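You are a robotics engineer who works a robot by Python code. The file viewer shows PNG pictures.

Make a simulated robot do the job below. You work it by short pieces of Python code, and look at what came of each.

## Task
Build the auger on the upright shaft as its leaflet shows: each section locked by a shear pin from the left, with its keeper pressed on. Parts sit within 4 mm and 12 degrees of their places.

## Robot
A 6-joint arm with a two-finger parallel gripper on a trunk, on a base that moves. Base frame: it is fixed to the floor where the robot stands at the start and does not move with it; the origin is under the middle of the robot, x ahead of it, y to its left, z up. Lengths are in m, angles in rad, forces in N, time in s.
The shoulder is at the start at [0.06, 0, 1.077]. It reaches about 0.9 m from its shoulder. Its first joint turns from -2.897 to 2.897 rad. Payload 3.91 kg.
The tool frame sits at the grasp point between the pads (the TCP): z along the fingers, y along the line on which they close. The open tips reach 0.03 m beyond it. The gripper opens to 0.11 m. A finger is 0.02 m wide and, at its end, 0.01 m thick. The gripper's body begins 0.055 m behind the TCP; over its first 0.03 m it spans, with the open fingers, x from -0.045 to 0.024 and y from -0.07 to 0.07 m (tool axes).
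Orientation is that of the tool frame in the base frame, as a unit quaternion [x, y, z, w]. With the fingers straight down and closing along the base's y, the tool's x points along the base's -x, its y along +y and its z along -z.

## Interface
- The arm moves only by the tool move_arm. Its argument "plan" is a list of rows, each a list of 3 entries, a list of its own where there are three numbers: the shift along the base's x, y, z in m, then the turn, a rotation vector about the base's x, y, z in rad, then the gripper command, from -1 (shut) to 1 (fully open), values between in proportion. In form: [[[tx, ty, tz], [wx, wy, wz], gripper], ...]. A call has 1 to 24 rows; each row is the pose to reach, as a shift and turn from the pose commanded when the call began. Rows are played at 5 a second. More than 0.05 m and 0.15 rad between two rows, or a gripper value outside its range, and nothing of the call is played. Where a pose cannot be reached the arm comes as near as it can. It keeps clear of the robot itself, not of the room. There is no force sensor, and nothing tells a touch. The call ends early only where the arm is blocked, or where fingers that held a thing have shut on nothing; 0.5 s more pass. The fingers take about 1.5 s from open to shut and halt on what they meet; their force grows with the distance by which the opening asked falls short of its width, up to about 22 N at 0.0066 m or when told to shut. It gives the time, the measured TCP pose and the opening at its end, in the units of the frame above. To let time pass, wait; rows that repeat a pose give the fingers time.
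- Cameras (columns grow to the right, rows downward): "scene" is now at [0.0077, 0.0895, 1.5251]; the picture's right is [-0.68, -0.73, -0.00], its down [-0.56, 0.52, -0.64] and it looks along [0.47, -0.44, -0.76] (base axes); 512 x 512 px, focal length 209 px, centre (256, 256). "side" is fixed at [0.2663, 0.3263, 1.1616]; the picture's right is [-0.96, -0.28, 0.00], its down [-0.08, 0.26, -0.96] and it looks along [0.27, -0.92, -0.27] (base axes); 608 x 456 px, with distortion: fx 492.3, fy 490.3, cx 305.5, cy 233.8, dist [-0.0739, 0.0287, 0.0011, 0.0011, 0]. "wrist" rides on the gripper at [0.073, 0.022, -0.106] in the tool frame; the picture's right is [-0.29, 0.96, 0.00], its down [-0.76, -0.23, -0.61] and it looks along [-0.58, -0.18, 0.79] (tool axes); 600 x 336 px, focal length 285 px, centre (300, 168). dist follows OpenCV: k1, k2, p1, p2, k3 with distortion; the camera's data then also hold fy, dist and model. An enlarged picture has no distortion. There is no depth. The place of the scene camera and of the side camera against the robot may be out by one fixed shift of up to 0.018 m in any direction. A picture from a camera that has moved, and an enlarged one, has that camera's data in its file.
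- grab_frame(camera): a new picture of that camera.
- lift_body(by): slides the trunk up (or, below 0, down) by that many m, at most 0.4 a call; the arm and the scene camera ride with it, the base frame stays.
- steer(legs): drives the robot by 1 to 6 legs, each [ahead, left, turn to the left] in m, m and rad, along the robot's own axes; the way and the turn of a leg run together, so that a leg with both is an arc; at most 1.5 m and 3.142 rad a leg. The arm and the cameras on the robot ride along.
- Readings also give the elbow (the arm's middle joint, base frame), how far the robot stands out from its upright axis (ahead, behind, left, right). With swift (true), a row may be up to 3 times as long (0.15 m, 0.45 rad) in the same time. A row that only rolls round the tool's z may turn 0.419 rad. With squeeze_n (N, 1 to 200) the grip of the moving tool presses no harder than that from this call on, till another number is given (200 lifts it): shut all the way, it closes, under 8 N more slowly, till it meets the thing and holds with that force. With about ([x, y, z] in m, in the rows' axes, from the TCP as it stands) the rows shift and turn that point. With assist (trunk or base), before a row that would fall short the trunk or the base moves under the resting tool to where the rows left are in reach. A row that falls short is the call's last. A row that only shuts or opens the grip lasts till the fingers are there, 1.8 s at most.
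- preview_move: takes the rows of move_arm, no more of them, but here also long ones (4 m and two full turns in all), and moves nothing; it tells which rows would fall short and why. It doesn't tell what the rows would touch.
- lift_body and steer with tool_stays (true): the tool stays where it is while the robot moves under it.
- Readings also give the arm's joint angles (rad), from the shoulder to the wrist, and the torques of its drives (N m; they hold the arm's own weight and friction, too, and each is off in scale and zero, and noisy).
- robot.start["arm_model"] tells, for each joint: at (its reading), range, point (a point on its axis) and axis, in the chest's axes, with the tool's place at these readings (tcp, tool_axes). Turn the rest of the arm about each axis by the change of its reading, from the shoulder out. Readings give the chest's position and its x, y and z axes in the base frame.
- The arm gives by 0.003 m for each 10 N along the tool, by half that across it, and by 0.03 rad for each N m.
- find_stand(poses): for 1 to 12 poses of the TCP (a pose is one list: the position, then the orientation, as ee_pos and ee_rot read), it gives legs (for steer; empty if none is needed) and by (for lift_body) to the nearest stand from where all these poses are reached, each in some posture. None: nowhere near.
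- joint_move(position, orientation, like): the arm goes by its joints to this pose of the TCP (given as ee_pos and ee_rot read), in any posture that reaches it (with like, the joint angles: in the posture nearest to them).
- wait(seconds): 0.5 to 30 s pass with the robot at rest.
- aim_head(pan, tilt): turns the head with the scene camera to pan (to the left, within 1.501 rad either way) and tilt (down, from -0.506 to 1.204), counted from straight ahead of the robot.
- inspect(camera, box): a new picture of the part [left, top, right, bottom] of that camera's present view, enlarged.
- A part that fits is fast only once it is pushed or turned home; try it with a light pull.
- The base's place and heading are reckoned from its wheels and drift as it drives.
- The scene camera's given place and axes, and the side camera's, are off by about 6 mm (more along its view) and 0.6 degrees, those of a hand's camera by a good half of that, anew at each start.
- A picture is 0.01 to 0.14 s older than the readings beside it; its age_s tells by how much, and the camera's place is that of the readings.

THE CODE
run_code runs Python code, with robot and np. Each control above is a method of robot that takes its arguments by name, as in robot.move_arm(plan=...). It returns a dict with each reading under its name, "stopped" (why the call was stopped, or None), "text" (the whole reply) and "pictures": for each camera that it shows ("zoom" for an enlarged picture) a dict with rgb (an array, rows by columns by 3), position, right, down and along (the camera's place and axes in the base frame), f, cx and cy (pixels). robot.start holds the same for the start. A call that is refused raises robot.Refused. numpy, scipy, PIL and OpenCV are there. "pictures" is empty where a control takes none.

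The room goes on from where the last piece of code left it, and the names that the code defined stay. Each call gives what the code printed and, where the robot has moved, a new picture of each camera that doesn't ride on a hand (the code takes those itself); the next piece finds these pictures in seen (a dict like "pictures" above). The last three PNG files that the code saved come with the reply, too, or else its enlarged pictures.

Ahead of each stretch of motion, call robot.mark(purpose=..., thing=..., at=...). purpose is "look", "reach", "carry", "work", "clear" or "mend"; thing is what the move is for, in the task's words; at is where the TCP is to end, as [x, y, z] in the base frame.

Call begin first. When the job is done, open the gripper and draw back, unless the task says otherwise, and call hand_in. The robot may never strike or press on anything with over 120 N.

Request:
begin()

```text
The code runs in /workdir/runs/start0.
t: 0.0
ee_pos: [0.1334, -0.3997, 1.1201]
ee_rot: [0.0, 1.0, 0.0, 0.0]
width: 0.1103
joint angles: [1.391, 0.321, 0.0, 1.48, 0.0, 1.34, -1.391]
joint torques: [0.98, -8.2, 0.96, -3.65, -0.26, 0.01, 0.16]
elbow: [0.0772, -0.0839, 1.4294]
trunk travel left (down, up): [-0.517, 0.073]
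robot x, y, heading: [0.0014, 0.0026, -0.004]
stands out: [0.296, 0.296, 0.296, 0.47]
chest position: [0.0006, -0.0006, 1.0762]
chest axes: [[1.0, 0.0, 0.0001], [0.0, 1.0, 0.0004], [-0.0001, -0.0004, 1.0]]
head pan, tilt: [-0.745, 0.871]
at 0 s; pictures: scene, side
```

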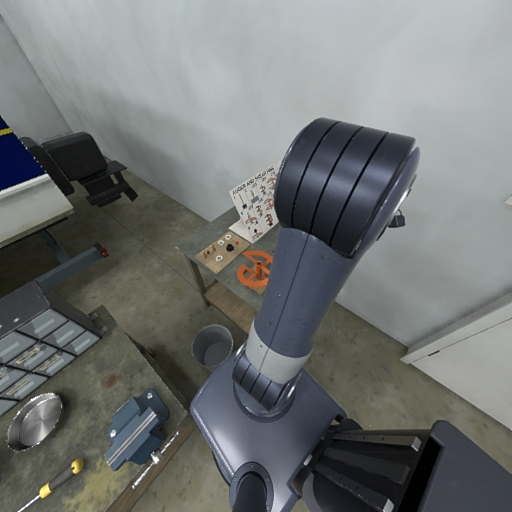

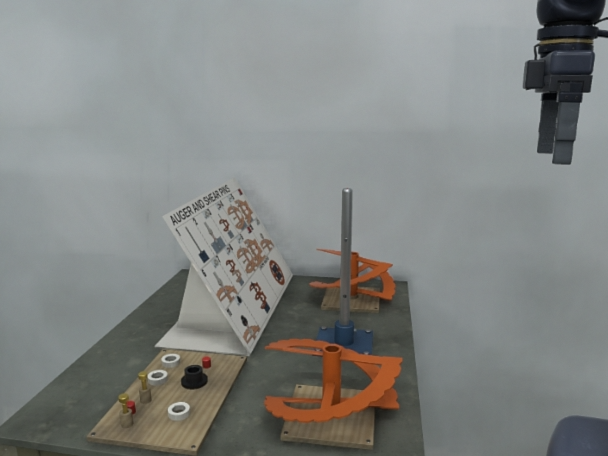

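```python
from PIL import Image
print(robot.start.keys())
print(robot.start['arm_model'])
def save(p,name):
    Image.fromarray(p['rgb']).save(name)
r=robot.inspect(camera='side',box=[150,170,310,370]); save(r['pictures']['zoom'],'a.png'); print(r['text'])
r=robot.inspect(camera='scene',box=[220,160,305,245]); save(r['pictures']['zoom'],'b.png'); print(r['text'])
r=robot.inspect(camera='side',box=[80,330,260,456]); save(r['pictures']['zoom'],'c.png'); print(r['text'])
print({k:v for k,v in r['pictures']['zoom'].items() if k!='rgb'})
```

```text
dict_keys(['stopped', 'text', 't', 'ee_pos', 'ee_rot', 'width', 'joint angles', 'joint torques', 'elbow', 'trunk travel left (down, up)', 'robot x, y, heading', 'stands out', 'chest position', 'chest axes', 'head pan, tilt', 'pictures', 'arm_model'])
{'at': [1.39068, 0.32062, 0.0, 1.48074, -0.00017, 1.34006, -1.3905], 'range': [[-2.86234, 2.86234], [-1.46608, 2.05949], [0.0, 0.0], [0.03491, 2.6529], [-2.86234, 2.86234], [-2.00713, 2.00713], [-3.00197, 3.00197]], 'point': [[0.0601, 0.0003, -0.1655], [0.0602, 0.0004, 0.0002], [0.0663, -0.0334, 0.1038], [0.0757, -0.0844, 0.3551], [0.0932, -0.1806, 0.3013], [0.133, -0.3995, 0.2492], [0.133, -0.3995, 0.1792]], 'axis': [[-0.0001, -0.0004, -1.0], [0.9838, 0.1791, -0.0002], [0.0, 0.0, 0.0], [0.9838, 0.1791, -0.0002], [0.1743, -0.9579, -0.2282], [0.9838, 0.1791, -0.0003], [-0.0002, -0.0005, -1.0]], 'slides': [False, False, False, False, False, False, False], 'tcp': [0.133, -0.3996, 0.0442], 'tool_axes': [[-1.0, 0.0002, 0.0002], [0.0002, 1.0, -0.0005], [-0.0002, -0.0005, -1.0]]}
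2.24 times; it has an f, cx and cy of its own
6.02 times; it has an f, cx and cy of its own
3.26 times; it has an f, cx and cy of its own
{'position': array([0.2663, 0.3263, 1.1616]), 'right': array([-0.9596, -0.2813,  0.    ]), 'down': array([-0.0766,  0.2614, -0.9622]), 'along': array([ 0.2706, -0.9233, -0.2724]), 'f': 1606.2, 'cx': 756.8, 'cy': -304.6, 'age_s': 0.131}
at 0 s; pictures: a.png, b.png, c.png
```

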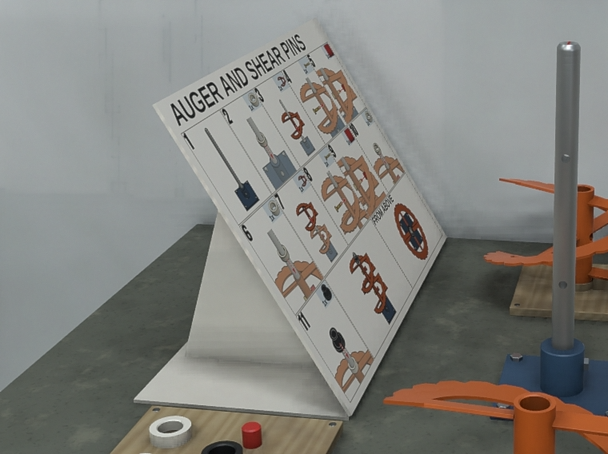

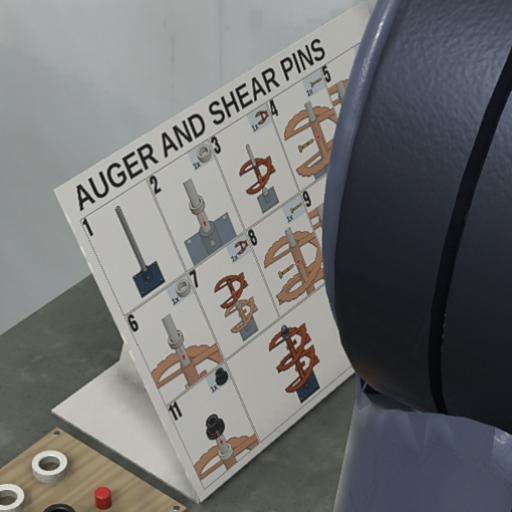

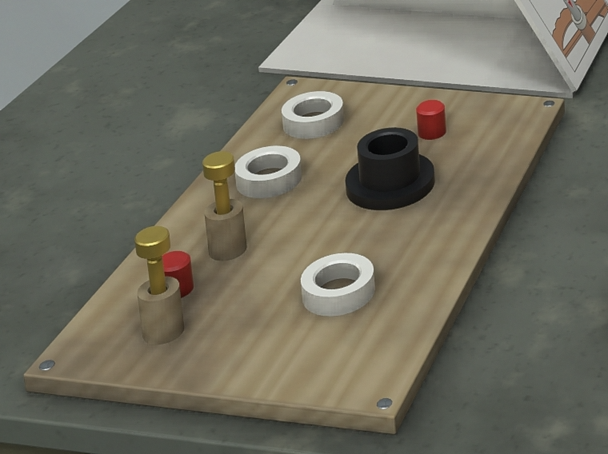

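```python
import cv2
def cam(p): return {k:v for k,v in p.items() if k!='rgb'}
def Rm(p): return np.array([p['right'],p['down'],p['along']]).T
def ray(p,u,v):
    if 'dist' in p and p.get('dist') is not None:
        K=np.array([[p['f'],0,p['cx']],[0,p.get('fy',p['f']),p['cy']],[0,0,1]])
        xy=cv2.undistortPoints(np.array([[[u,v]]],float),K,np.array(p['dist'],float))[0,0]
    else: xy=[(u-p['cx'])/p['f'],(v-p['cy'])/p['f']]
    d=Rm(p)@np.array([xy[0],xy[1],1]); return np.array(p['position']),d/np.linalg.norm(d)
def proj(p,X):
    X=np.atleast_2d(np.array(X,float)); q=(X-p['position'])@Rm(p)
    if 'dist' in p and p.get('dist') is not None:
        K=np.array([[p['f'],0,p['cx']],[0,p.get('fy',p['f']),p['cy']],[0,0,1]])
        return cv2.projectPoints(q,np.zeros(3),np.zeros(3),K,np.array(p['dist'],float))[0][:,0]
    return np.c_[p['f']*q[:,0]/q[:,2]+p['cx'],p['f']*q[:,1]/q[:,2]+p['cy']]
def onz(p,u,v,z):
    o,d=ray(p,u,v); return o+d*(z-o[2])/d[2]
def tri(obs):
    A=np.zeros((3,3));b=np.zeros(3)
    for p,u,v in obs:
        o,d=ray(p,u,v);M=np.eye(3)-np.outer(d,d);A+=M;b+=M@o
    X=np.linalg.solve(A,b)
    return X,[np.round(proj(p,X)[0]-[u,v],1) for p,u,v in obs]
def zoom(c,box,name=None):
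    p=robot.inspect(camera=c,box=[int(b) for b in box])['pictures']['zoom']
    if name: save(p,name)
    return p
def grab(c,name=None):
    p=robot.grab_frame(camera=c)['pictures'][c]
    if name: save(p,name)
    return p
S0=robot.start['pictures']
print(cam(S0['side']))
pa=zoom('side',[150,170,310,370]); pb=zoom('scene',[220,160,305,245]); pc=zoom('side',[80,330,260,456])
print(cam(pa),cam(pb))
for n,o in dict(TL=[(pa,153,104),(pb,55,191)],BL=[(pa,350,416),(pb,199,502)],red=[(pa,251,426),(pb,103,491)],ring=[(pa,170,426),(pb,50,462)]).items():
    print(n,tri(o))
w=grab('wrist','w.png')
print(cam(w))
pd=zoom('side',[250,170,420,456],'a.png')
pe=zoom('scene',[185,215,285,315],'b.png')
```

```text
{'position': array([0.2663, 0.3263, 1.1616]), 'right': array([-0.9596, -0.2813,  0.    ]), 'down': array([-0.0766,  0.2614, -0.9622]), 'along': array([ 0.2706, -0.9233, -0.2724]), 'f': 492.3, 'cx': 305.5, 'cy': 233.8, 'fy': 490.3, 'dist': array([-0.0739,  0.0287,  0.0011,  0.0011,  0.    ]), 'model': 'radial', 'age_s': 0.131}
{'position': array([0.2663, 0.3263, 1.1616]), 'right': array([-0.9596, -0.2813,  0.    ]), 'down': array([-0.0766,  0.2614, -0.9622]), 'along': array([ 0.2706, -0.9233, -0.2724]), 'f': 1101.4, 'cx': 475.1, 'cy': 144.7, 'age_s': 0.131} {'position': array([0.0077, 0.0895, 1.5251]), 'right': array([-6.785e-01, -7.346e-01, -4.000e-04]), 'down': array([-0.5615,  0.5189, -0.6446]), 'along': array([ 0.4737, -0.4371, -0.7645]), 'f': 1259.1, 'cx': 216.8, 'cy': 578.3, 'age_s': 0.117}
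TL (array([ 0.74990585, -0.4178129 ,  0.9537275 ]), [array([1.3, 1. ]), array([-1.1, -1.2])])
BL (array([ 0.59962225, -0.43559559,  0.69297374]), [array([-1.1, -0.9]), array([0.7, 1.1])])
red (array([ 0.65615176, -0.37054568,  0.7104052 ]), [array([-0.9, -0.7]), array([0.6, 0.8])])
ring (array([ 0.72377109, -0.36199905,  0.70392801]), [array([-0.6, -0.4]), array([0.4, 0.6])])
{'position': array([ 0.0608, -0.3781,  1.225 ]), 'right': array([ 2.897e-01,  9.571e-01, -5.000e-04]), 'down': array([ 0.7601, -0.2297,  0.608 ]), 'along': array([ 0.5817, -0.1765, -0.794 ]), 'f': 285.0, 'cx': 300.0, 'cy': 168.0, 'age_s': 0.122}
at 0 s; pictures: w.png, a.png, b.png
```

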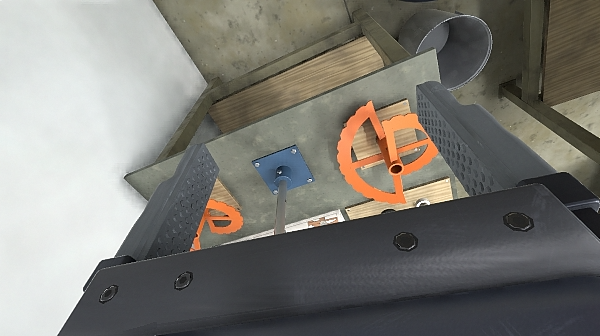

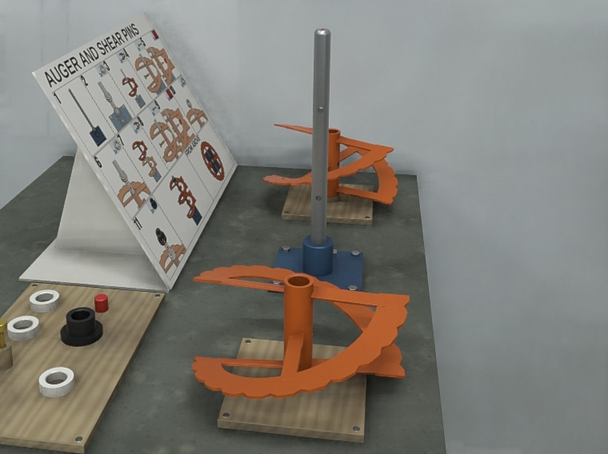

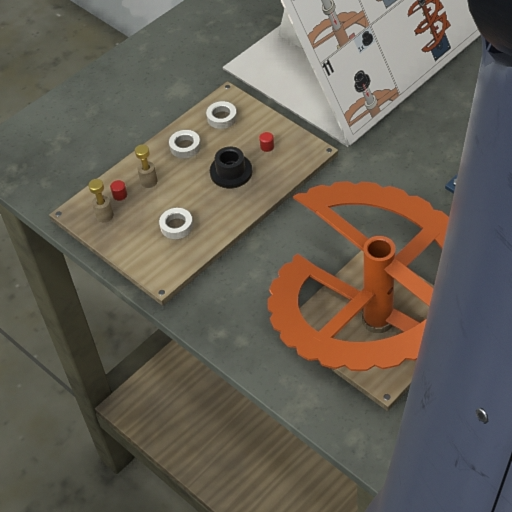

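```python
TL=np.array([ 0.7499, -0.4178 ,  0.9537]);BL=np.array([ 0.5996, -0.4356,  0.693])
BR=onz(pa,446,239,0.693); print(BR,np.linalg.norm(BR-BL), np.dot(BR-BL,TL-BL))
ex=(BR-BL); ey=(BL-TL)
def rect(camn,base,O,ex,ey,W,H,nx,ny):
    out=np.zeros((H,W,3),np.uint8)
    for i in range(nx):
        for j in range(ny):
            xs=np.arange(i*W//nx,(i+1)*W//nx); ys=np.arange(j*H//ny,(j+1)*H//ny)
            U,V=np.meshgrid(xs/W,ys/H)
            X=O+U.reshape(-1,1)*ex+V.reshape(-1,1)*ey
            uv=proj(base,X[::37]); lo=uv.min(0)-3; hi=uv.max(0)+4
            h,w_=base['rgb'].shape[:2]
            p=zoom(camn,[max(lo[0],0),max(lo[1],0),min(hi[0],w_),min(hi[1],h)])
            uv=proj(p,X).astype(np.float32).reshape(len(ys),len(xs),2)
            out[ys[0]:ys[-1]+1,xs[0]:xs[-1]+1]=cv2.remap(p['rgb'],uv[...,0],uv[...,1],cv2.INTER_CUBIC)
    return out
L=rect('side',S0['side'],TL,ex,ey,1600,1200,4,4)
Image.fromarray(L).save('a.png')
L2=rect('scene',S0['scene'],TL,ex,ey,1600,1200,2,2)
Image.fromarray(L2).save('b.png')
```

```text
[ 0.6485364  -0.85382799  0.693     ] 0.4210812539548131 -8.931748788259335e-05
at 0 s; pictures: a.png, b.png
```

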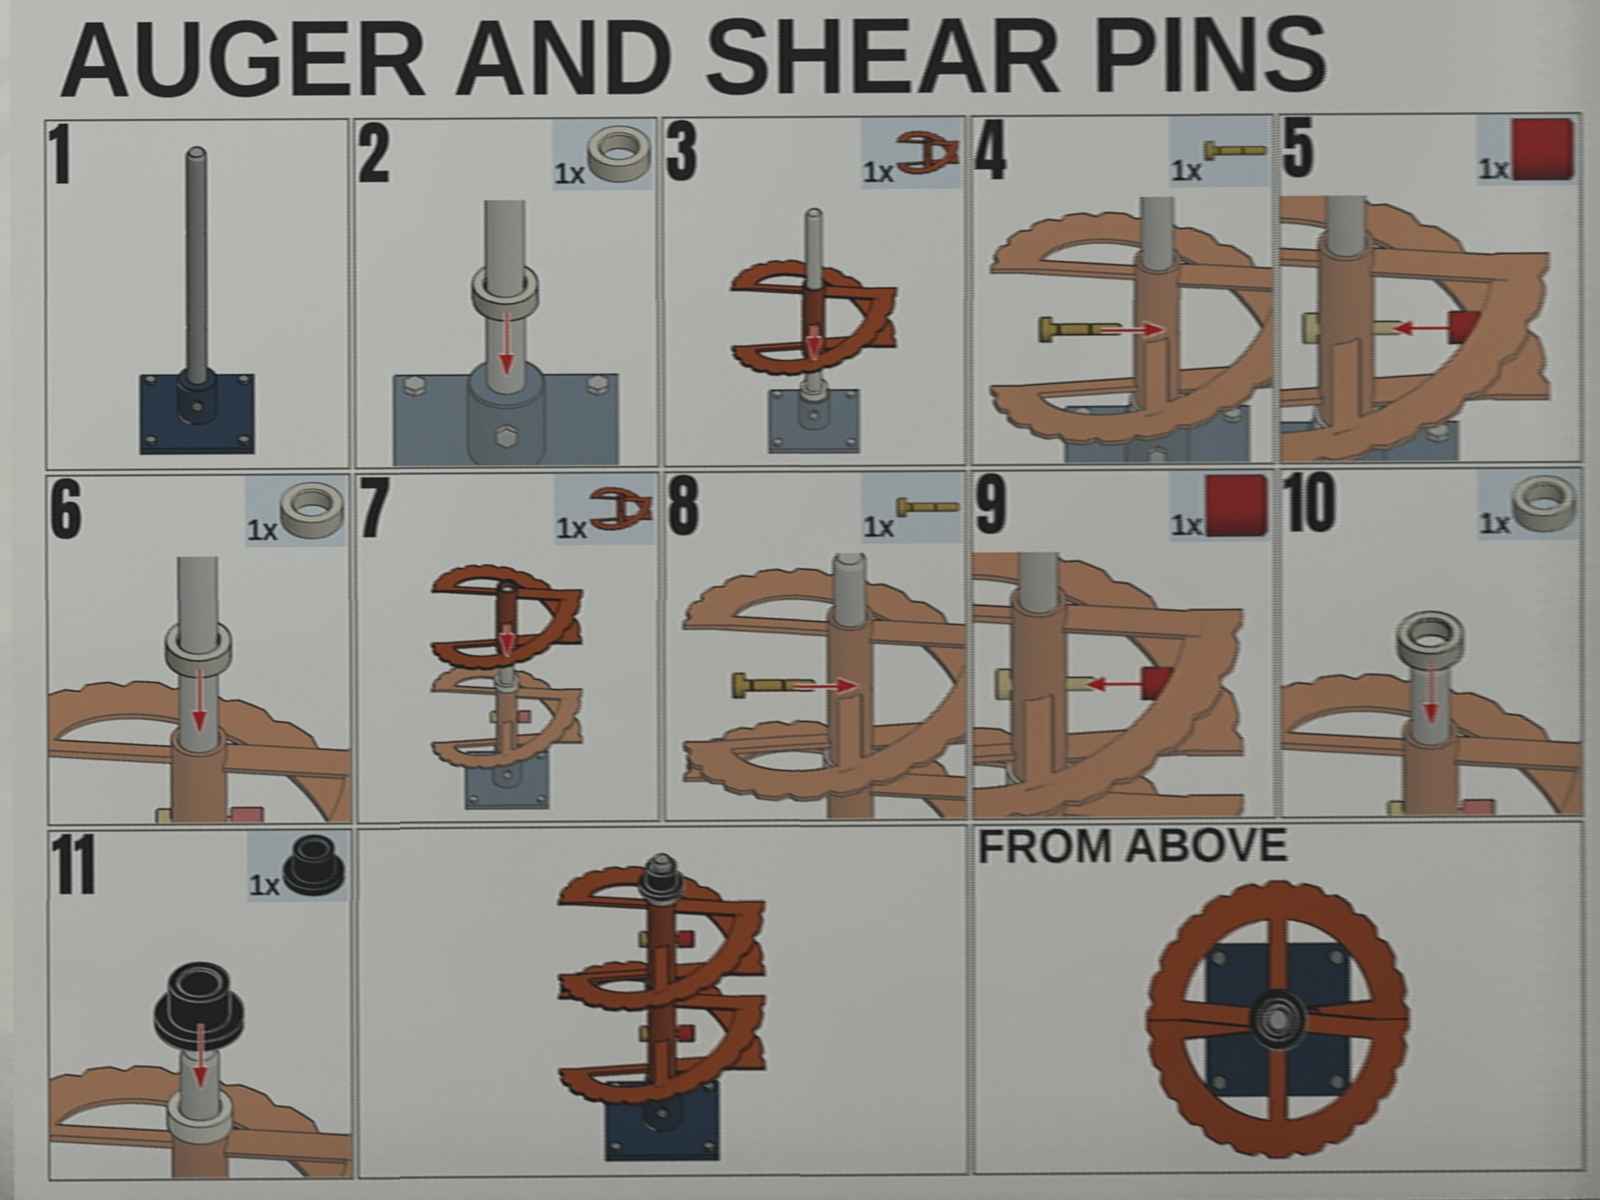

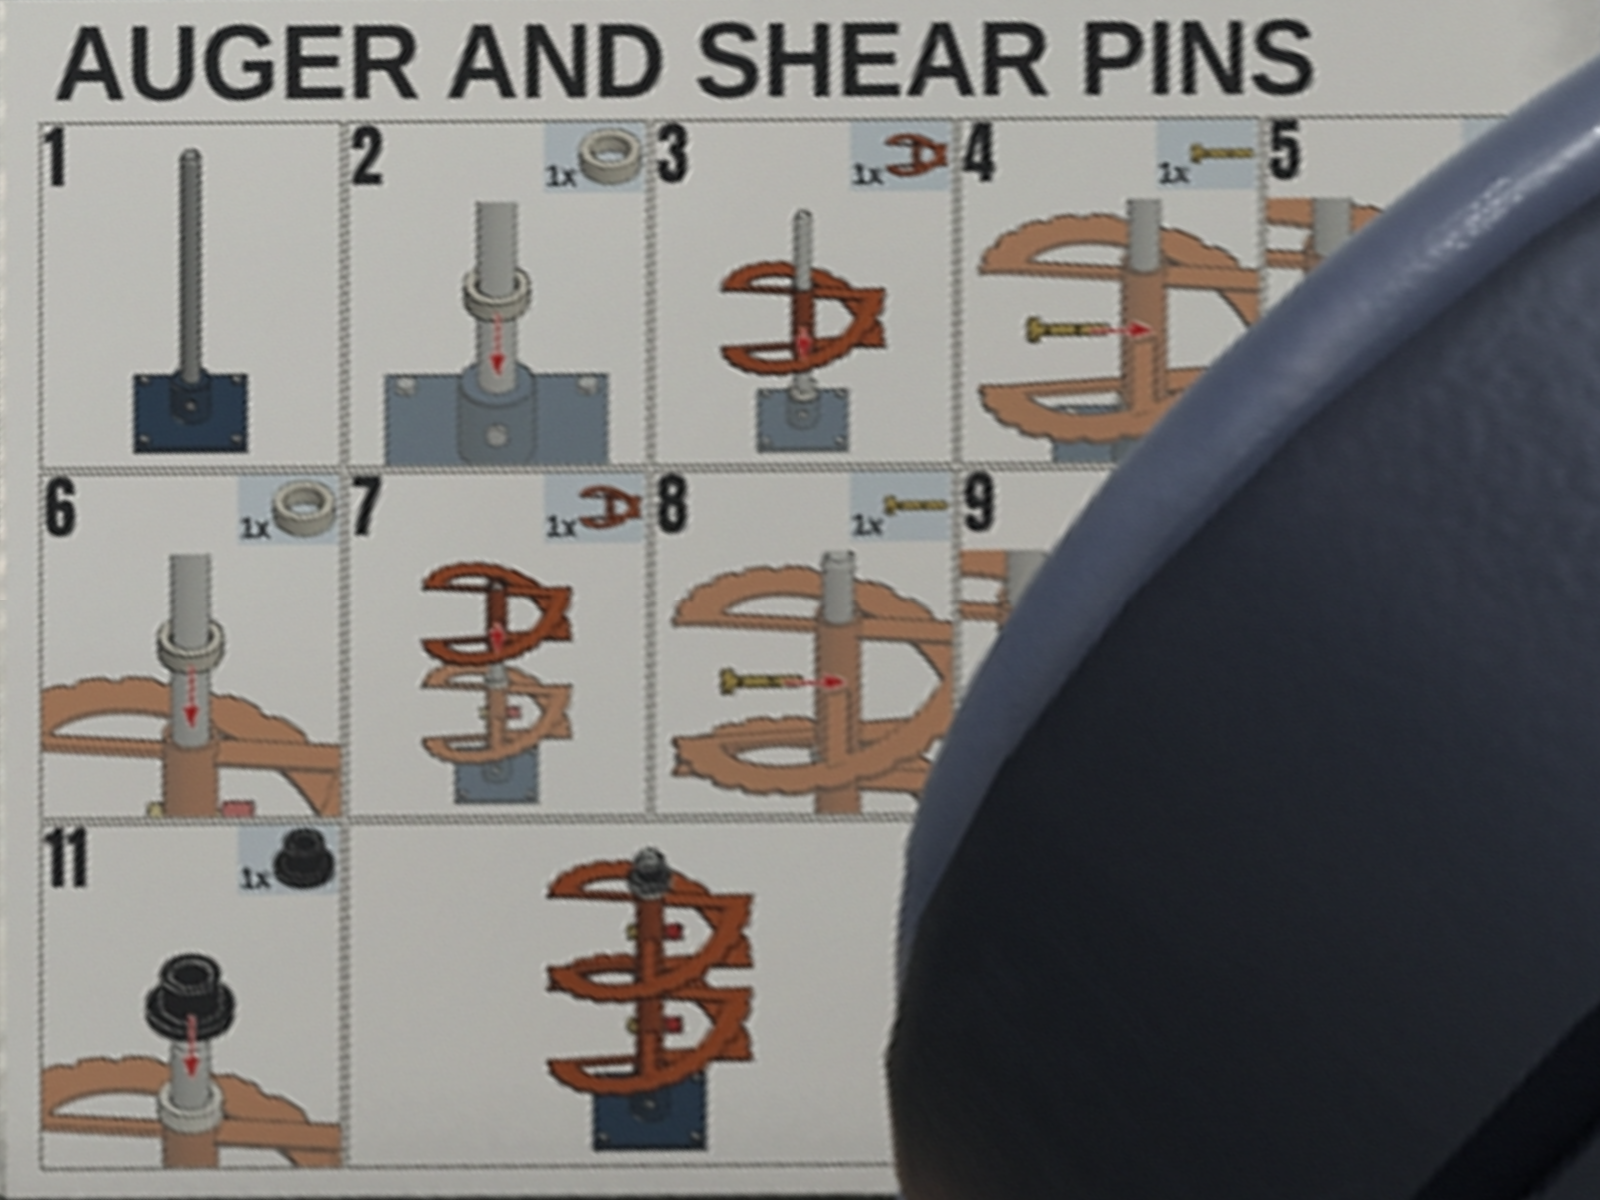

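```python
z1=zoom('side',[255,325,415,450],'a.png')
z2=zoom('wrist',[320,85,450,215],'b.png')
z3=zoom('wrist',[235,135,335,240],'c.png')
print(z2['rgb'].shape,cam(z2),cam(z3))
```

```text
(336, 600, 3) {'position': array([ 0.0608, -0.3781,  1.225 ]), 'right': array([ 2.897e-01,  9.571e-01, -5.000e-04]), 'down': array([ 0.7601, -0.2297,  0.608 ]), 'along': array([ 0.5817, -0.1765, -0.794 ]), 'f': 736.7, 'cx': 80.3, 'cy': 214.5, 'age_s': 0.122} {'position': array([ 0.0608, -0.3781,  1.225 ]), 'right': array([ 2.897e-01,  9.571e-01, -5.000e-04]), 'down': array([ 0.7601, -0.2297,  0.608 ]), 'along': array([ 0.5817, -0.1765, -0.794 ]), 'f': 912.1, 'cx': 348.0, 'cy': 105.6, 'age_s': 0.122}
at 0 s; pictures: a.png, b.png, c.png
```

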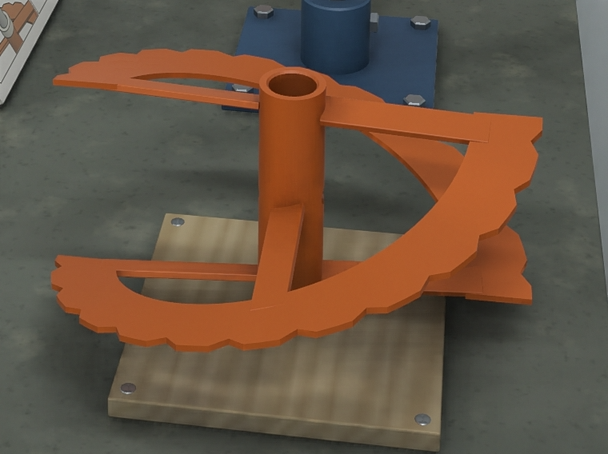

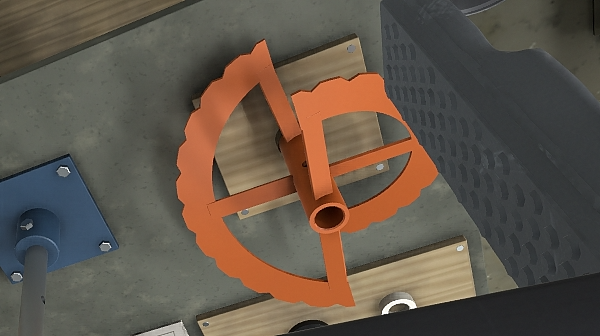

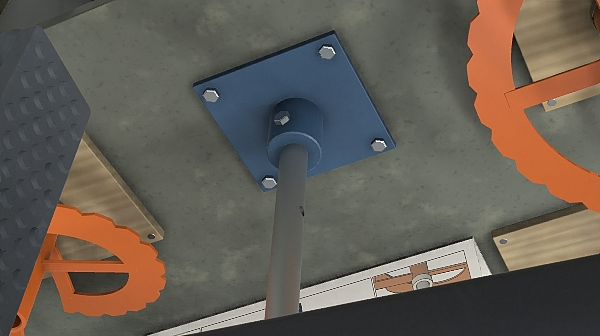

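```python
z4=zoom('side',[297,180,398,256],'a.png')
z5=zoom('side',[300,240,401,316],'b.png')
z6=zoom('side',[295,285,396,361],'c.png')
```

```text
at 0 s; pictures: a.png, b.png, c.png
```

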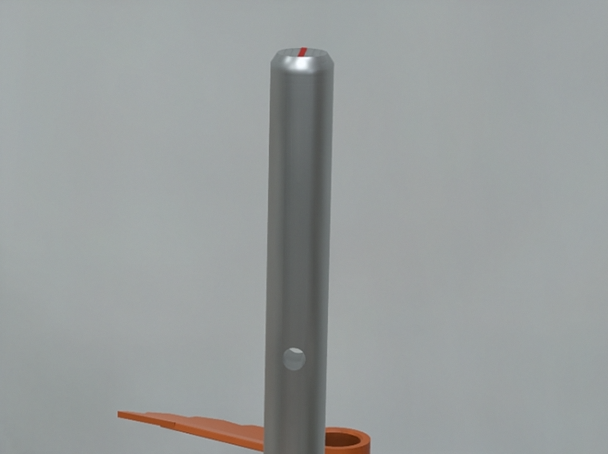

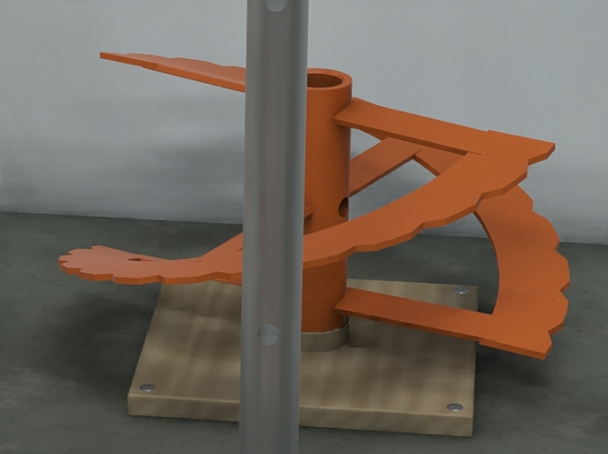

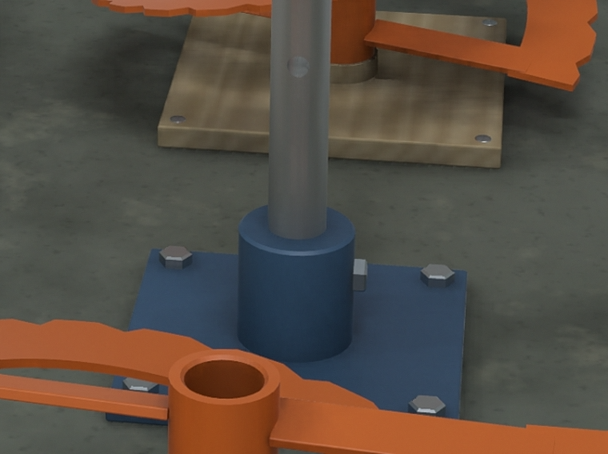

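```python
np.set_printoptions(precision=4,suppress=True,linewidth=150)
OBS=dict(
 boltFL=[(z6,427,402),(z3,327,52)],
 boltFR=[(z6,437,271),(z3,210,96)],
 boltBR=[(z6,176,253),(z3,268,183.5)],
 boltBL=[(z6,140,382),(z3,379,146)],
 hubA=[(z1,292.5,84),(z2,329,217),(pe,379,249)],
 nailA_FL=[(z1,422,419),(z2,351,48),(pe,386.5,397)],
 nailA_BL=[(z1,128,387.5),(z2,380,167)],
 nailA_BR=[(z1,177.5,222),(z2,244,212)],
 nailT_FL=[(pc,384,403),(z2,460,249),(pe,161.5,292)],
 nailT_FR=[(pc,548,103),(z2,205,324),(pe,329,150)],
 nailT_BL=[(pc,47,365),(pe,58,214)],
 nailT_BR=[(pc,291,82),(pe,227,87)],
 ring1=[(pc,338,273),(pe,175,220)],
 ring2=[(pc,268,162),(pe,184,141)],
 ring3=[(pc,312,106),(pe,221,112)],
 bush=[(pc,388,143),(pe,229,157)],
 keep1=[(pc,431,107),(pe,266.5,138)],
 keep2=[(pc,175,260),(pe,118,186)],
 pin1=[(pc,218,160),(pe,142,150)],
 pin2=[(pc,152,236),(pe,95.5,185)],
 tipA_F=[(z1,542,118),(z2,291,96)],
 tipA_B=[(z1,54,81),(z2,354,305),(pe,293,198)],
)
P0={}
for n,o in OBS.items():
    X,e=tri(o);P0[n]=X;print(n,X,e)
```

```text
boltFL [ 0.3913 -0.4938  0.7004] [array([-9.6, -9.1]), array([-0.3, -6. ])]
boltFR [ 0.4034 -0.5855  0.6997] [array([-9.2, -9.2]), array([-0.3, -6.3])]
boltBR [ 0.4937 -0.5741  0.7001] [array([ -9.4, -11.1]), array([-0.3, -6.7])]
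boltBL [ 0.4822 -0.482   0.7004] [array([-10.1, -11.6]), array([-0.3, -6.6])]
hubA [ 0.4126 -0.301   0.8083] [array([-6.3, -7.6]), array([-0.4, -7.7]), array([-0.8, -1.4])]
nailA_FL [ 0.3473 -0.2502  0.7   ] [array([-7.6, -8.2]), array([-0.5, -5.3]), array([-0.9,  0.6])]
nailA_BL [ 0.4636 -0.2348  0.701 ] [array([-8.6, -9.3]), array([-0.2, -5.9])]
nailA_BR [ 0.479  -0.3529  0.6996] [array([-7.4, -8.2]), array([-0.3, -5.7])]
nailT_FL [ 0.5754 -0.1706  0.7016] [array([ -4.4, -12.3]), array([-1.9, -7.1]), array([-2.9, -0.6])]
nailT_FR [ 0.6073 -0.413   0.6997] [array([-3.8, -6.2]), array([-0.3, -6.1]), array([-0.7, -1.7])]
nailT_BL [ 0.7296 -0.1554  0.6918] [array([-1.3, -0.9]), array([0.4, 0.5])]
nailT_BR [ 0.7578 -0.3947  0.6953] [array([-0.7, -0.5]), array([0.3, 0.3])]
ring1 [ 0.6319 -0.2325  0.7051] [array([-1.9, -1.5]), array([0.7, 0.9])]
ring2 [ 0.7142 -0.3043  0.7051] [array([-1. , -0.7]), array([0.4, 0.5])]
ring3 [ 0.7223 -0.3599  0.705 ] [array([-0.8, -0.6]), array([0.3, 0.4])]
bush [ 0.652  -0.3178  0.7191] [array([-1.4, -1.1]), array([0.5, 0.7])]
keep1 [ 0.6538 -0.3679  0.7111] [array([-0.6, -0.5]), array([0.2, 0.4])]
keep2 [ 0.7059 -0.2155  0.7084] [array([-0.9, -0.6]), array([0.3, 0.4])]
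pin1 [ 0.7016 -0.2483  0.7417] [array([-0.5, -0.3]), array([0.2, 0.2])]
pin2 [ 0.6938 -0.1878  0.7415] [array([-0.6, -0.4]), array([0.2, 0.3])]
tipA_F [ 0.3132 -0.3138  0.8015] [array([-8.8, -7.2]), array([ 0., -7.])]
tipA_B [ 0.5122 -0.2889  0.8011] [array([-5.4, -8.4]), array([-0.5, -8.5]), array([-1.1, -2.6])]
at 0 s; pictures: none, as the robot has not moved
```

```python
sd=S0['side']
for n,(p,u,v,z) in dict(B_FL=(z5,455,407,.7),B_BL=(z5,147,387,.7),B_FR=(z5,461,290,.7),hubB=(z5,320,79,.8083),edge1=(sd,424,455,.688),edge2=(sd,408,282,.688),cornerBR=(sd,183,269,.688),cornerBL=(sd,0,428,.688),
   A_FL=(z1,422,419,.7),bFL=(z6,427,402,.7),hubA=(z1,292.5,84,.8083)).items():
    print(n,onz(p,u,v,z))
print('wrist table corners',onz(w,124,178,.688),onz(w,435,48,.688))
print(tri([(z5,147,387),(z3,151,236)]))
g1=zoom('side',[500,0,608,90],'a.png')
g2=zoom('side',[500,85,608,175],'b.png')
g3=zoom('wrist',[165,180,265,260],'c.png')
print(proj(g2,robot.start['ee_pos']),cam(g2))
```

```text
B_FL [ 0.4    -0.6922  0.7   ]
B_BL [ 0.5161 -0.6772  0.7   ]
B_FR [ 0.4149 -0.8089  0.7   ]
hubB [ 0.4645 -0.743   0.8083]
edge1 [ 0.2669 -0.2527  0.688 ]
edge2 [ 0.3471 -0.9069  0.688 ]
cornerBR [ 0.9664 -0.8295  0.688 ]
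cornerBL [ 0.875  -0.1255  0.688 ]
A_FL [ 0.3437 -0.2463  0.7   ]
bFL [ 0.3875 -0.4896  0.7   ]
hubA [ 0.4086 -0.2957  0.8083]
wrist table corners [ 0.3594 -0.9174  0.688 ] [ 0.2648 -0.1871  0.688 ]
(array([ 0.5208, -0.6844,  0.7002]), [array([-7.2, -9.2]), array([-0.2, -5.7])])
[[299.4124 229.4568]] {'position': array([0.2663, 0.3263, 1.1616]), 'right': array([-0.9596, -0.2813,  0.    ]), 'down': array([-0.0766,  0.2614, -0.9622]), 'along': array([ 0.2706, -0.9233, -0.2724]), 'f': 2369.9, 'cx': -918.3, 'cy': 742.1, 'age_s': 0.131}
at 0 s; pictures: a.png, b.png, c.png
```

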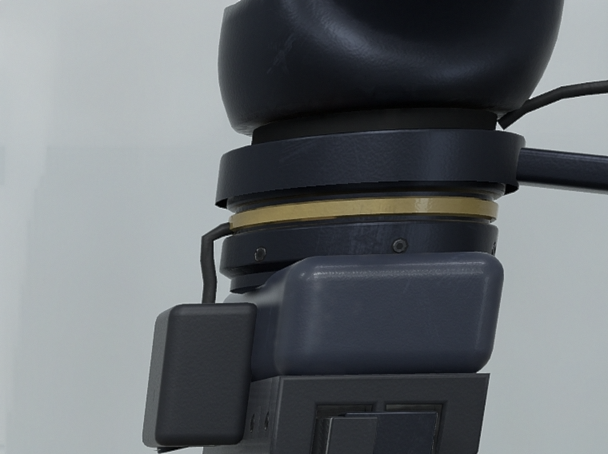

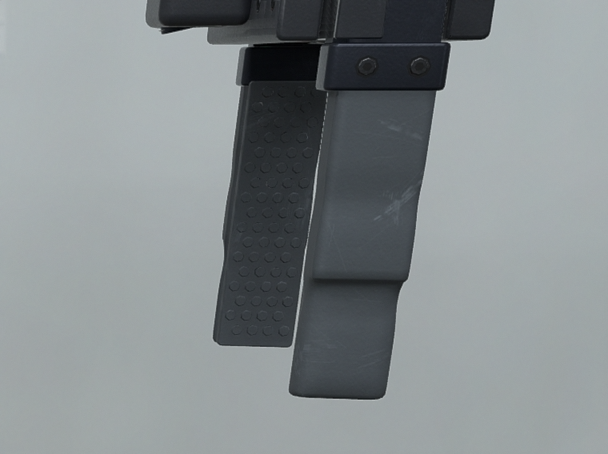

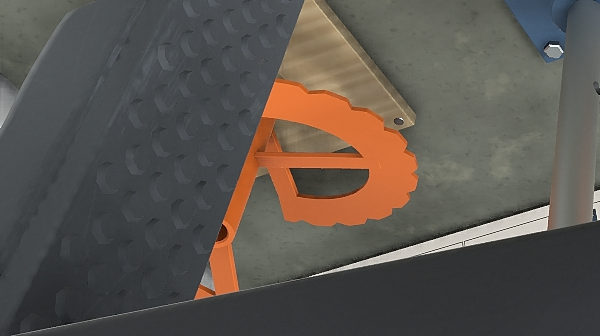

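```python
b=np.array([onz(*OBS[k][0],0.70) for k in ['boltFL','boltFR','boltBR','boltBL']]);print(b,b.mean(0))
c=b.mean(0)
def onvert(p,u,v,c,off=0):
    o,d=ray(p,u,v); n=np.array([c[0]-o[0],c[1]-o[1],0]);D=np.linalg.norm(n);n/=D
    return o+d*(D-off)/(d@n)
def wid(p,a,b,c): 
    A=onvert(p,*a,c);B=onvert(p,*b,c);return round(np.linalg.norm(A-B)*1000,1),round((A[2]+B[2])/2,4)
print('top',wid(z4,(277,52),(328,52),c),'shaft',wid(z4,(270.5,64),(334,64),c),wid(z4,(266,359),(326.5,359),c))
print('hole2',onvert(z4,294.5,359,c,.009),wid(z4,(283,359),(306,359),c))
print('hole1',onvert(z5,268,335,c,.009))
print('collar',wid(z6,(240,228),(354,230),c))
a=onz(z1,292.5,84,.8083)
print('hub',wid(z1,(259,83),(326,85),a),wid(z1,(268,83),(317,85),a),wid(z1,(54,81),(542,118),a))
bB=onz(z5,320,79,.8083)
print('hubB bottom',onvert(z5,318,332,bB,.0145),onvert(z5,318,351,bB,.0145),'hole',onvert(z5,343,207,bB,.007))
r1=onz(pc,338,273,.708)
print('ring',wid(pc,(301,275),(375,271),r1),wid(pc,(315,274),(360,272),r1))
y1=zoom('side',[105,360,206,436],'a.png')
y2=zoom('side',[135,335,236,411],'b.png')
y3=zoom('scene',[195,232,245,268],'c.png')
```

```text
[[ 0.3875 -0.4896  0.7   ]
 [ 0.399  -0.5789  0.7   ]
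 [ 0.4884 -0.5668  0.7   ]
 [ 0.4772 -0.4764  0.7   ]] [ 0.438  -0.5279  0.7   ]
top (np.float64(15.3), np.float64(1.0002)) shaft (np.float64(19.1), np.float64(0.9965)) (np.float64(18.7), np.float64(0.9039))
hole2 [ 0.4371 -0.5189  0.9065] (np.float64(7.1), np.float64(0.9039))
hole1 [ 0.4373 -0.5189  0.7957]
collar (np.float64(37.2), np.float64(0.7345))
hub (np.float64(27.2), np.float64(0.8083)) (np.float64(19.9), np.float64(0.8083)) (np.float64(199.4), np.float64(0.8014))
hubB bottom [ 0.4599 -0.7291  0.7083] [ 0.4597 -0.7292  0.7002] hole [ 0.453  -0.738   0.7582]
ring (np.float64(32.8), np.float64(0.708)) (np.float64(20.0), np.float64(0.708))
at 0 s; pictures: a.png, b.png, c.png
```

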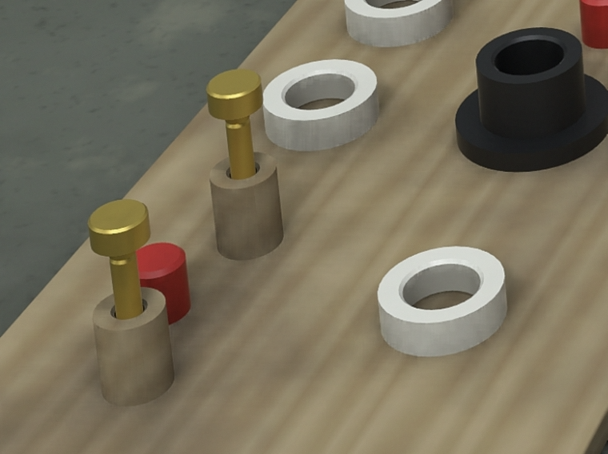

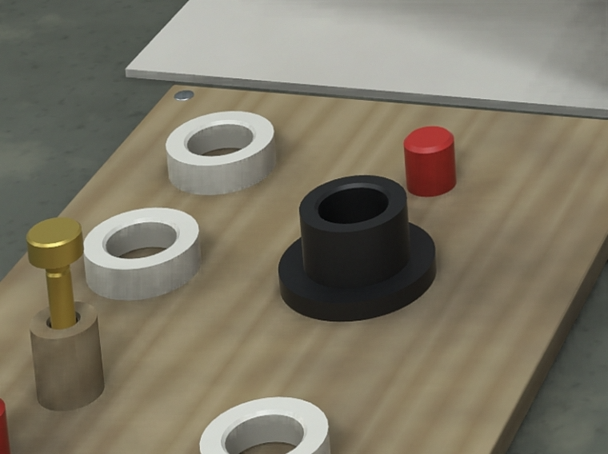

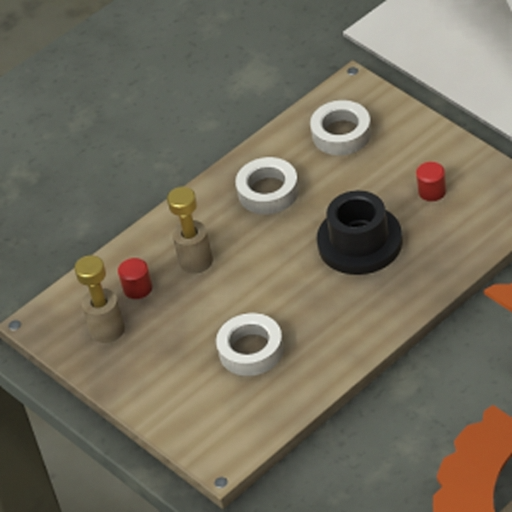

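```python
f1=zoom('scene',[160,220,360,420],'a.png')
f2=zoom('wrist',[120,0,540,236],'b.png')
f3=zoom('scene',[180,300,512,512],'c.png')
sc=S0['scene']
print('bucket rim',tri([(sc,212,345),(w,452,52)]))
print('wall base',onz(sc,340,305,0),onz(sc,405,350,0),onz(sc,140,178,0),onz(sc,210,222,0))
```

```text
bucket rim (array([0.4594, 0.0156, 0.2661]), [array([0.5, 0.8]), array([0. , 1.7])])
wall base [ 0.1232 -0.9275 -0.    ] [-0.372  -0.9624  0.    ] [ 3.0941 -0.56    0.    ] [ 1.6596 -0.7426  0.    ]
at 0 s; pictures: a.png, b.png, c.png
```

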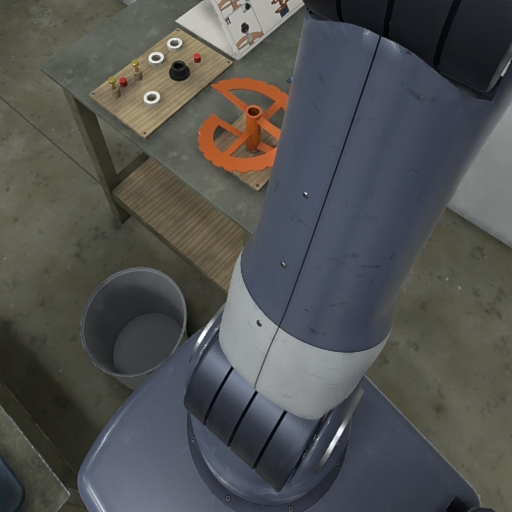

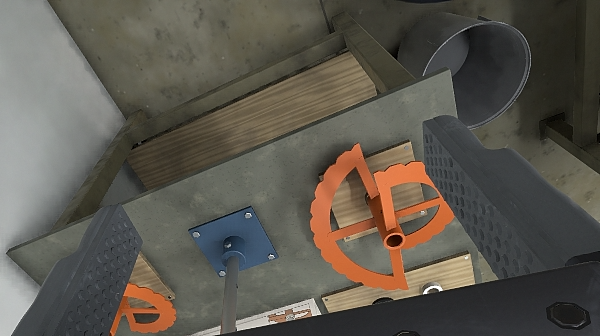

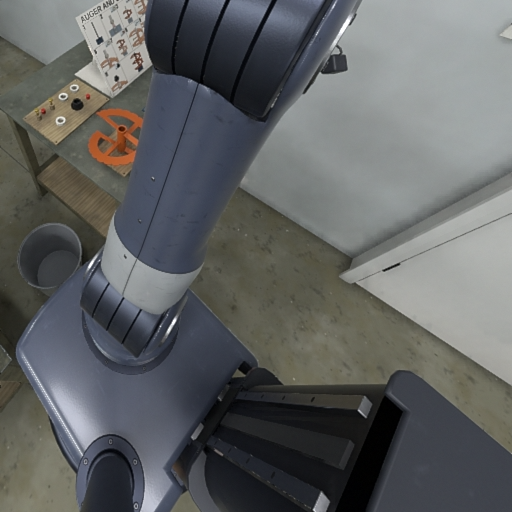

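```python
from scipy.spatial.transform import Rotation as Ro, Slerp
from scipy.optimize import least_squares
from scipy import ndimage as ndi
def zoomat(c,base,X,k=6,name=None):
    h,w_=base['rgb'].shape[:2]; u,v=proj(base,X)[0]
    bw,bh=int(round(w_/k)),int(round(h/k))
    l=int(np.clip(round(u-bw/2),0,w_-bw)); t=int(np.clip(round(v-bh/2),0,h-bh))
    return zoom(c,[l,t,l+bw,t+bh],name)
LM={k:P0[k].copy() for k in P0 if k.startswith('nail') or k.startswith('bolt')}
for k in LM:
    if k.startswith('bolt'): LM[k][2]-=0.002
LM['nailA_FR']=LM['nailA_FL']+LM['nailA_BR']-LM['nailA_BL']
LM['nailB_BL']=np.array([0.5208,-0.6844,0.7002])
for s in ['FL','FR','BR']: LM['nailB_'+s]=LM['nailB_BL']+LM['nailA_'+s]-LM['nailA_BL']
LM['nailT_BL']=np.array([0.7255,-0.152,0.7005]);LM['nailT_BR']=np.array([0.7565,-0.394,0.7])
def blob(p,X,kind,search=0.006):
    u,v=proj(p,X)[0]; D=(X-p['position'])@p['along']; s=p['f']/D
    rad=(0.0032 if kind=='nail' else 0.006)*s
    R=int(rad*1.8+search*s)+3
    h,w_=p['rgb'].shape[:2]
    x0,y0=max(int(u)-R,0),max(int(v)-R,0); x1,y1=min(int(u)+R,w_),min(int(v)+R,h)
    if x1-x0<8 or y1-y0<8: return None,None
    im=p['rgb'][y0:y1,x0:x1].astype(float); g=ndi.gaussian_filter(im,(0.8,0.8,0))
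    f=(g[...,2]-g[...,0])/(g[...,2]+g[...,0]+10)
    if kind=='bolt': f=-f
    best=None
    yy,xx=np.mgrid[:f.shape[0],:f.shape[1]]
    near=np.hypot(xx+x0-u,yy+y0-v)<rad*1.3+search*s
    lo,hi=np.percentile(f[near],15),np.percentile(f[near],98)
    lab,n=ndi.label(f>(lo+hi)/2-0.1*(hi-lo))
    for i in range(1,n+1):
        m=ndi.binary_fill_holes(lab==i); a=m.sum()
        if m[0].any() or m[-1].any() or m[:,0].any() or m[:,-1].any(): continue
        if a<0.15*np.pi*rad**2 or a>2.2*np.pi*rad**2: continue
        pts=np.argwhere(m)[:,::-1].astype(np.int32); hull=cv2.convexHull(pts); M=cv2.moments(hull)
        if M['m00']<1: continue
        c=np.array([M['m10']/M['m00'],M['m01']/M['m00']])
        d=np.hypot(c[0]+x0-u,c[1]+y0-v)
        if d<search*s+2 and (best is None or d<best[0]): best=(d,c,hull)
    k=120/max(im.shape[:2]); th=np.zeros((120,120,3),np.uint8)
    t=cv2.resize(im.astype(np.uint8),None,fx=k,fy=k,interpolation=cv2.INTER_CUBIC)[:120,:120]; th[:t.shape[0],:t.shape[1]]=t
    if best is None or hi-lo<0.06: return None,th
    cv2.polylines(th,[((best[2]+.5)*k).astype(np.int32)],True,(0,255,0),1)
    return best[1]+[x0,y0],th
def sheet(ths,name,n=8):
    if not ths: return
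    H,W=ths[0].shape[:2]; rows=(len(ths)+n-1)//n; out=np.zeros((rows*H,n*W,3),np.uint8)
    for i,t in enumerate(ths): out[i//n*H:i//n*H+H,i%n*W:i%n*W+W]=t
    Image.fromarray(out).save(name)
def survey(c,name,fix=lambda p:p,search=0.008,keys=None):
    base=fix(grab(c)); h,w_=base['rgb'].shape[:2]; out={};ths=[]
    for k,X in LM.items():
        if keys and k not in keys: continue
        if not (k.startswith('nail') or k.startswith('bolt')): continue
        if (X-base['position'])@base['along']<0.05: continue
        u,v=proj(base,X)[0]
        if not(3<u<w_-3 and 3<v<h-3): continue
        p=zoomat(c,base,X); uv,th=blob(fix(p),X,k[:4],search)
        if th is not None and uv is not None:
            cv2.putText(th,k,(2,12),0,0.4,(255,255,0)); ths.append(th); out[k]=(cam(p),uv)
    sheet(ths,name); return out
sv_side=survey('side','a.png'); sv_w0=survey('wrist','b.png'); sv_s0=survey('scene','c.png')
print(sv_side.keys(),sv_w0.keys(),sv_s0.keys())
print('bench',onz(sc,103,307,.85),onz(sc,195,420,.85))
```

```text
dict_keys(['nailA_FL', 'nailA_BL', 'nailA_BR', 'nailT_FL', 'nailT_FR', 'nailT_BL', 'nailT_BR', 'nailB_BL', 'nailB_FL']) dict_keys(['boltFL', 'boltFR', 'boltBL', 'nailA_FL', 'nailT_FL', 'nailT_FR', 'nailB_BL']) dict_keys(['nailA_FL', 'nailT_FL', 'nailT_FR', 'nailT_BL', 'nailT_BR'])
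bench [0.6182 0.256  0.85  ] [0.1305 0.1875 0.85  ]
at 0 s; pictures: a.png, b.png, c.png
```

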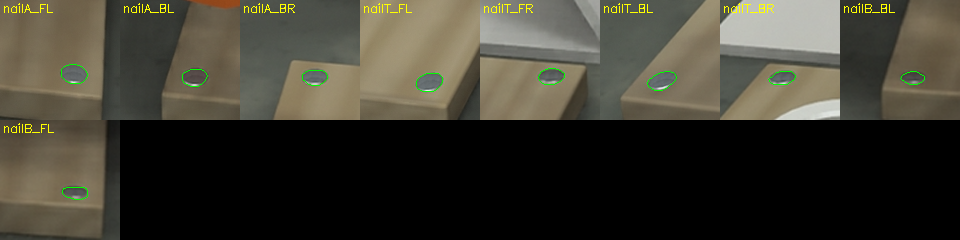

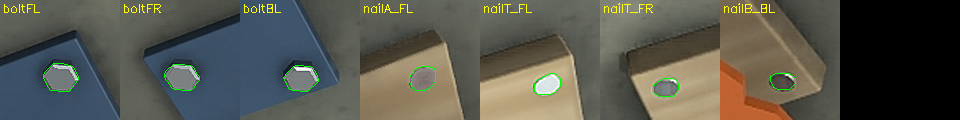

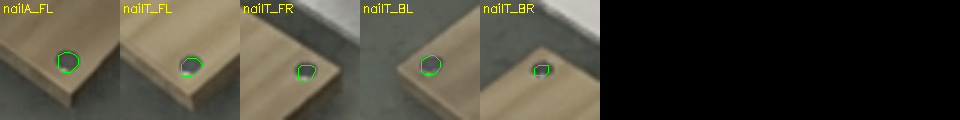

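```python
CAL={c:np.zeros(6) for c in ['side','wrist','scene']}
def orth(R):
    U,_,Vt=np.linalg.svd(R);return U@Vt
def corr(p,x):
    q=dict(p);R=orth(Rm(p)); q['position']=np.array(p['position'])+R@x[:3]; R=R@Ro.from_rotvec(x[3:]).as_matrix()
    q['right'],q['down'],q['along']=R.T; return q
FX={c:(lambda p,c=c:corr(p,CAL[c])) for c in CAL}
def ba0(views):
    keys=sorted({k for c,s in views for k in s})
    def res(x):
        C=dict(side=x[:6],wrist=x[6:12],scene=x[12:18]);Ls=dict(zip(keys,x[18:].reshape(-1,3)));r=[]
        for c,s in views:
            for k,(p,uv) in s.items():
                r+=list((proj(corr(p,C[c]),Ls[k])[0]-uv)/0.6)
        for c,sg in dict(side=1,wrist=.55,scene=1).items(): r+=list(C[c][:3]/(.004*sg))+list(C[c][3:]/(.006*sg))
        for k in keys: r+=list((Ls[k]-LM[k])/0.03)
        zs=np.array([Ls[k][2] for k in keys if k.startswith('nail')]); r+=list((zs-zs.mean())/0.001)
        return np.array(r)
    x=np.r_[CAL['side'],CAL['wrist'],CAL['scene'],np.concatenate([LM[k] for k in keys])]
    s=least_squares(res,x,loss='soft_l1',x_scale=0.001);x=s.x
    CAL['side'],CAL['wrist'],CAL['scene']=x[:6],x[6:12],x[12:18]
    for k,X in zip(keys,x[18:].reshape(-1,3)): LM[k]=X
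    print(s.cost,CAL)
ba0([('side',sv_side),('wrist',sv_w0),('scene',sv_s0)])
sv_side=survey('side','a.png',FX['side'],0.004); sv_w0=survey('wrist','b.png',FX['wrist'],0.004); sv_s0=survey('scene','c.png',FX['scene'],0.004)
ba0([('side',sv_side),('wrist',sv_w0),('scene',sv_s0)])
for k in LM: print(k,LM[k])
AM=robot.start['arm_model']; Q0=np.array(AM['at']); RNG=np.array(AM['range']); PT=np.array(AM['point']); AX=np.array(AM['axis'])
JI=[0,1,3,4,5,6]
def fk(q,allp=False):
    R=np.eye(3);t=np.zeros(3);ps=[];axs=[]
    for i in JI:
        a=AX[i]/np.linalg.norm(AX[i]); ps.append(R@PT[i]+t);axs.append(R@a)
        Ri=Ro.from_rotvec(a*(q[i]-Q0[i])).as_matrix(); t=t+R@(PT[i]-Ri@PT[i]); R=R@Ri
    p=R@np.array(AM['tcp'])+t; Rt=R@orth(np.array(AM['tool_axes']).T)
    return (p,Rt,np.array(ps),np.array(axs)) if allp else (p,Rt)
def ik(p,R,q,chest,Rc=np.eye(3)):
    p=Rc.T@(np.array(p)-chest);R=Rc.T@R;q=np.array(q,float)
    for it in range(120):
        pp,RR,ps,axs=fk(q,True); e=np.r_[p-pp,0.3*Ro.from_matrix(R@RR.T).as_rotvec()]
        if np.linalg.norm(e)<1e-5: break
        J=np.r_[np.cross(axs,pp-ps).T,0.3*axs.T]
        dq=J.T@np.linalg.solve(J@J.T+1e-5*np.eye(6),e); m=abs(dq).max()
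        if m>0.25:dq*=0.25/m
        q[JI]+=dq; q=np.clip(q,RNG[:,0],RNG[:,1])
    return q,np.linalg.norm(e)
def hand(az,el):
    # fingers point to azimuth az, el below horizontal; camera (+x) underneath
    az,el=np.radians([az,el]); z=np.array([np.cos(az)*np.cos(el),np.sin(az)*np.cos(el),-np.sin(el)]); y=np.array([-np.sin(az),np.cos(az),0]); return np.c_[np.cross(y,z),y,z]
SH=np.mean([LM['bolt'+k] for k in ['FL','FR','BL','BR']],0);SH[2]=0
TH=7.4; U=np.array([np.cos(np.radians(TH)),np.sin(np.radians(TH)),0]);V=np.array([-U[1],U[0],0]);Z=np.array([0,0,1.])
def W(u,v,z): return SH+u*U+v*V+z*Z
def T(X): X=np.array(X)-SH; return np.stack([X@U,X@V,X@Z],-1)
print(SH)
for k in ['ring1','ring2','ring3','bush','keep1','keep2','pin1','pin2']:
    o=OBS[k]; X,e=tri([(FX['side'](o[0][0]),)+o[0][1:],(FX['scene'](o[1][0]),)+o[1][1:]]);P0[k]=X;print(k,X,T(X),e)
```

```text
4.902108133429299 {'side': array([-0.0002, -0.0046,  0.0021,  0.0003, -0.0011,  0.004 ]), 'wrist': array([ 0.0003, -0.0015,  0.0018,  0.0035, -0.0015, -0.0025]), 'scene': array([-0.0006, -0.001 , -0.0099,  0.0016,  0.0007,  0.0001])}
4.654242336611422 {'side': array([-0.0001, -0.0049,  0.0021,  0.0002, -0.0012,  0.0042]), 'wrist': array([ 0.0004, -0.0014,  0.0018,  0.0036, -0.0015, -0.0022]), 'scene': array([-0.0002, -0.0011, -0.0097,  0.0017,  0.0004,  0.0006])}
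boltFL [ 0.3927 -0.4947  0.6995]
boltFR [ 0.4049 -0.586   0.6988]
boltBR [ 0.4937 -0.5741  0.6981]
boltBL [ 0.4834 -0.483   0.6996]
nailA_FL [ 0.3468 -0.2515  0.7019]
nailA_BL [ 0.4631 -0.2362  0.7023]
nailA_BR [ 0.4778 -0.3528  0.7023]
nailT_FL [ 0.5755 -0.1713  0.7026]
nailT_FR [ 0.6065 -0.4132  0.7024]
nailT_BL [ 0.7272 -0.1528  0.7021]
nailT_BR [ 0.758  -0.3943  0.7025]
nailA_FR [ 0.3627 -0.3683  0.6986]
nailB_BL [ 0.52   -0.6834  0.7023]
nailB_FL [ 0.4034 -0.6975  0.7023]
nailB_FR [ 0.4198 -0.818   0.6977]
nailB_BR [ 0.5362 -0.8026  0.6988]
[ 0.4437 -0.5345  0.    ]
ring1 [ 0.6311 -0.2307  0.7133] [0.225  0.2771 0.7133] [array([-0.1, -0.1]), array([0. , 0.1])]
ring2 [ 0.7135 -0.3027  0.7131] [0.2974 0.1951 0.7131] [array([0.3, 0.2]), array([-0.1, -0.1])]
ring3 [ 0.7221 -0.3588  0.7125] [0.2987 0.1383 0.7125] [array([0.4, 0.3]), array([-0.1, -0.2])]
bush [ 0.6518 -0.3166  0.7264] [0.2345 0.1892 0.7264] [array([0., 0.]), array([-0., -0.])]
keep1 [ 0.6541 -0.3672  0.7178] [0.2302 0.1387 0.7178] [array([0.7, 0.6]), array([-0.3, -0.4])]
keep2 [ 0.7042 -0.2132  0.7175] [0.2997 0.285  0.7175] [array([0.5, 0.4]), array([-0.2, -0.2])]
pin1 [ 0.7003 -0.2463  0.7502] [0.2916 0.2527 0.7502] [array([0.7, 0.5]), array([-0.3, -0.3])]
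pin2 [ 0.6918 -0.1854  0.7508] [0.291  0.3142 0.7508] [array([0.7, 0.5]), array([-0.3, -0.3])]
at 0 s; pictures: a.png, b.png, c.png
```

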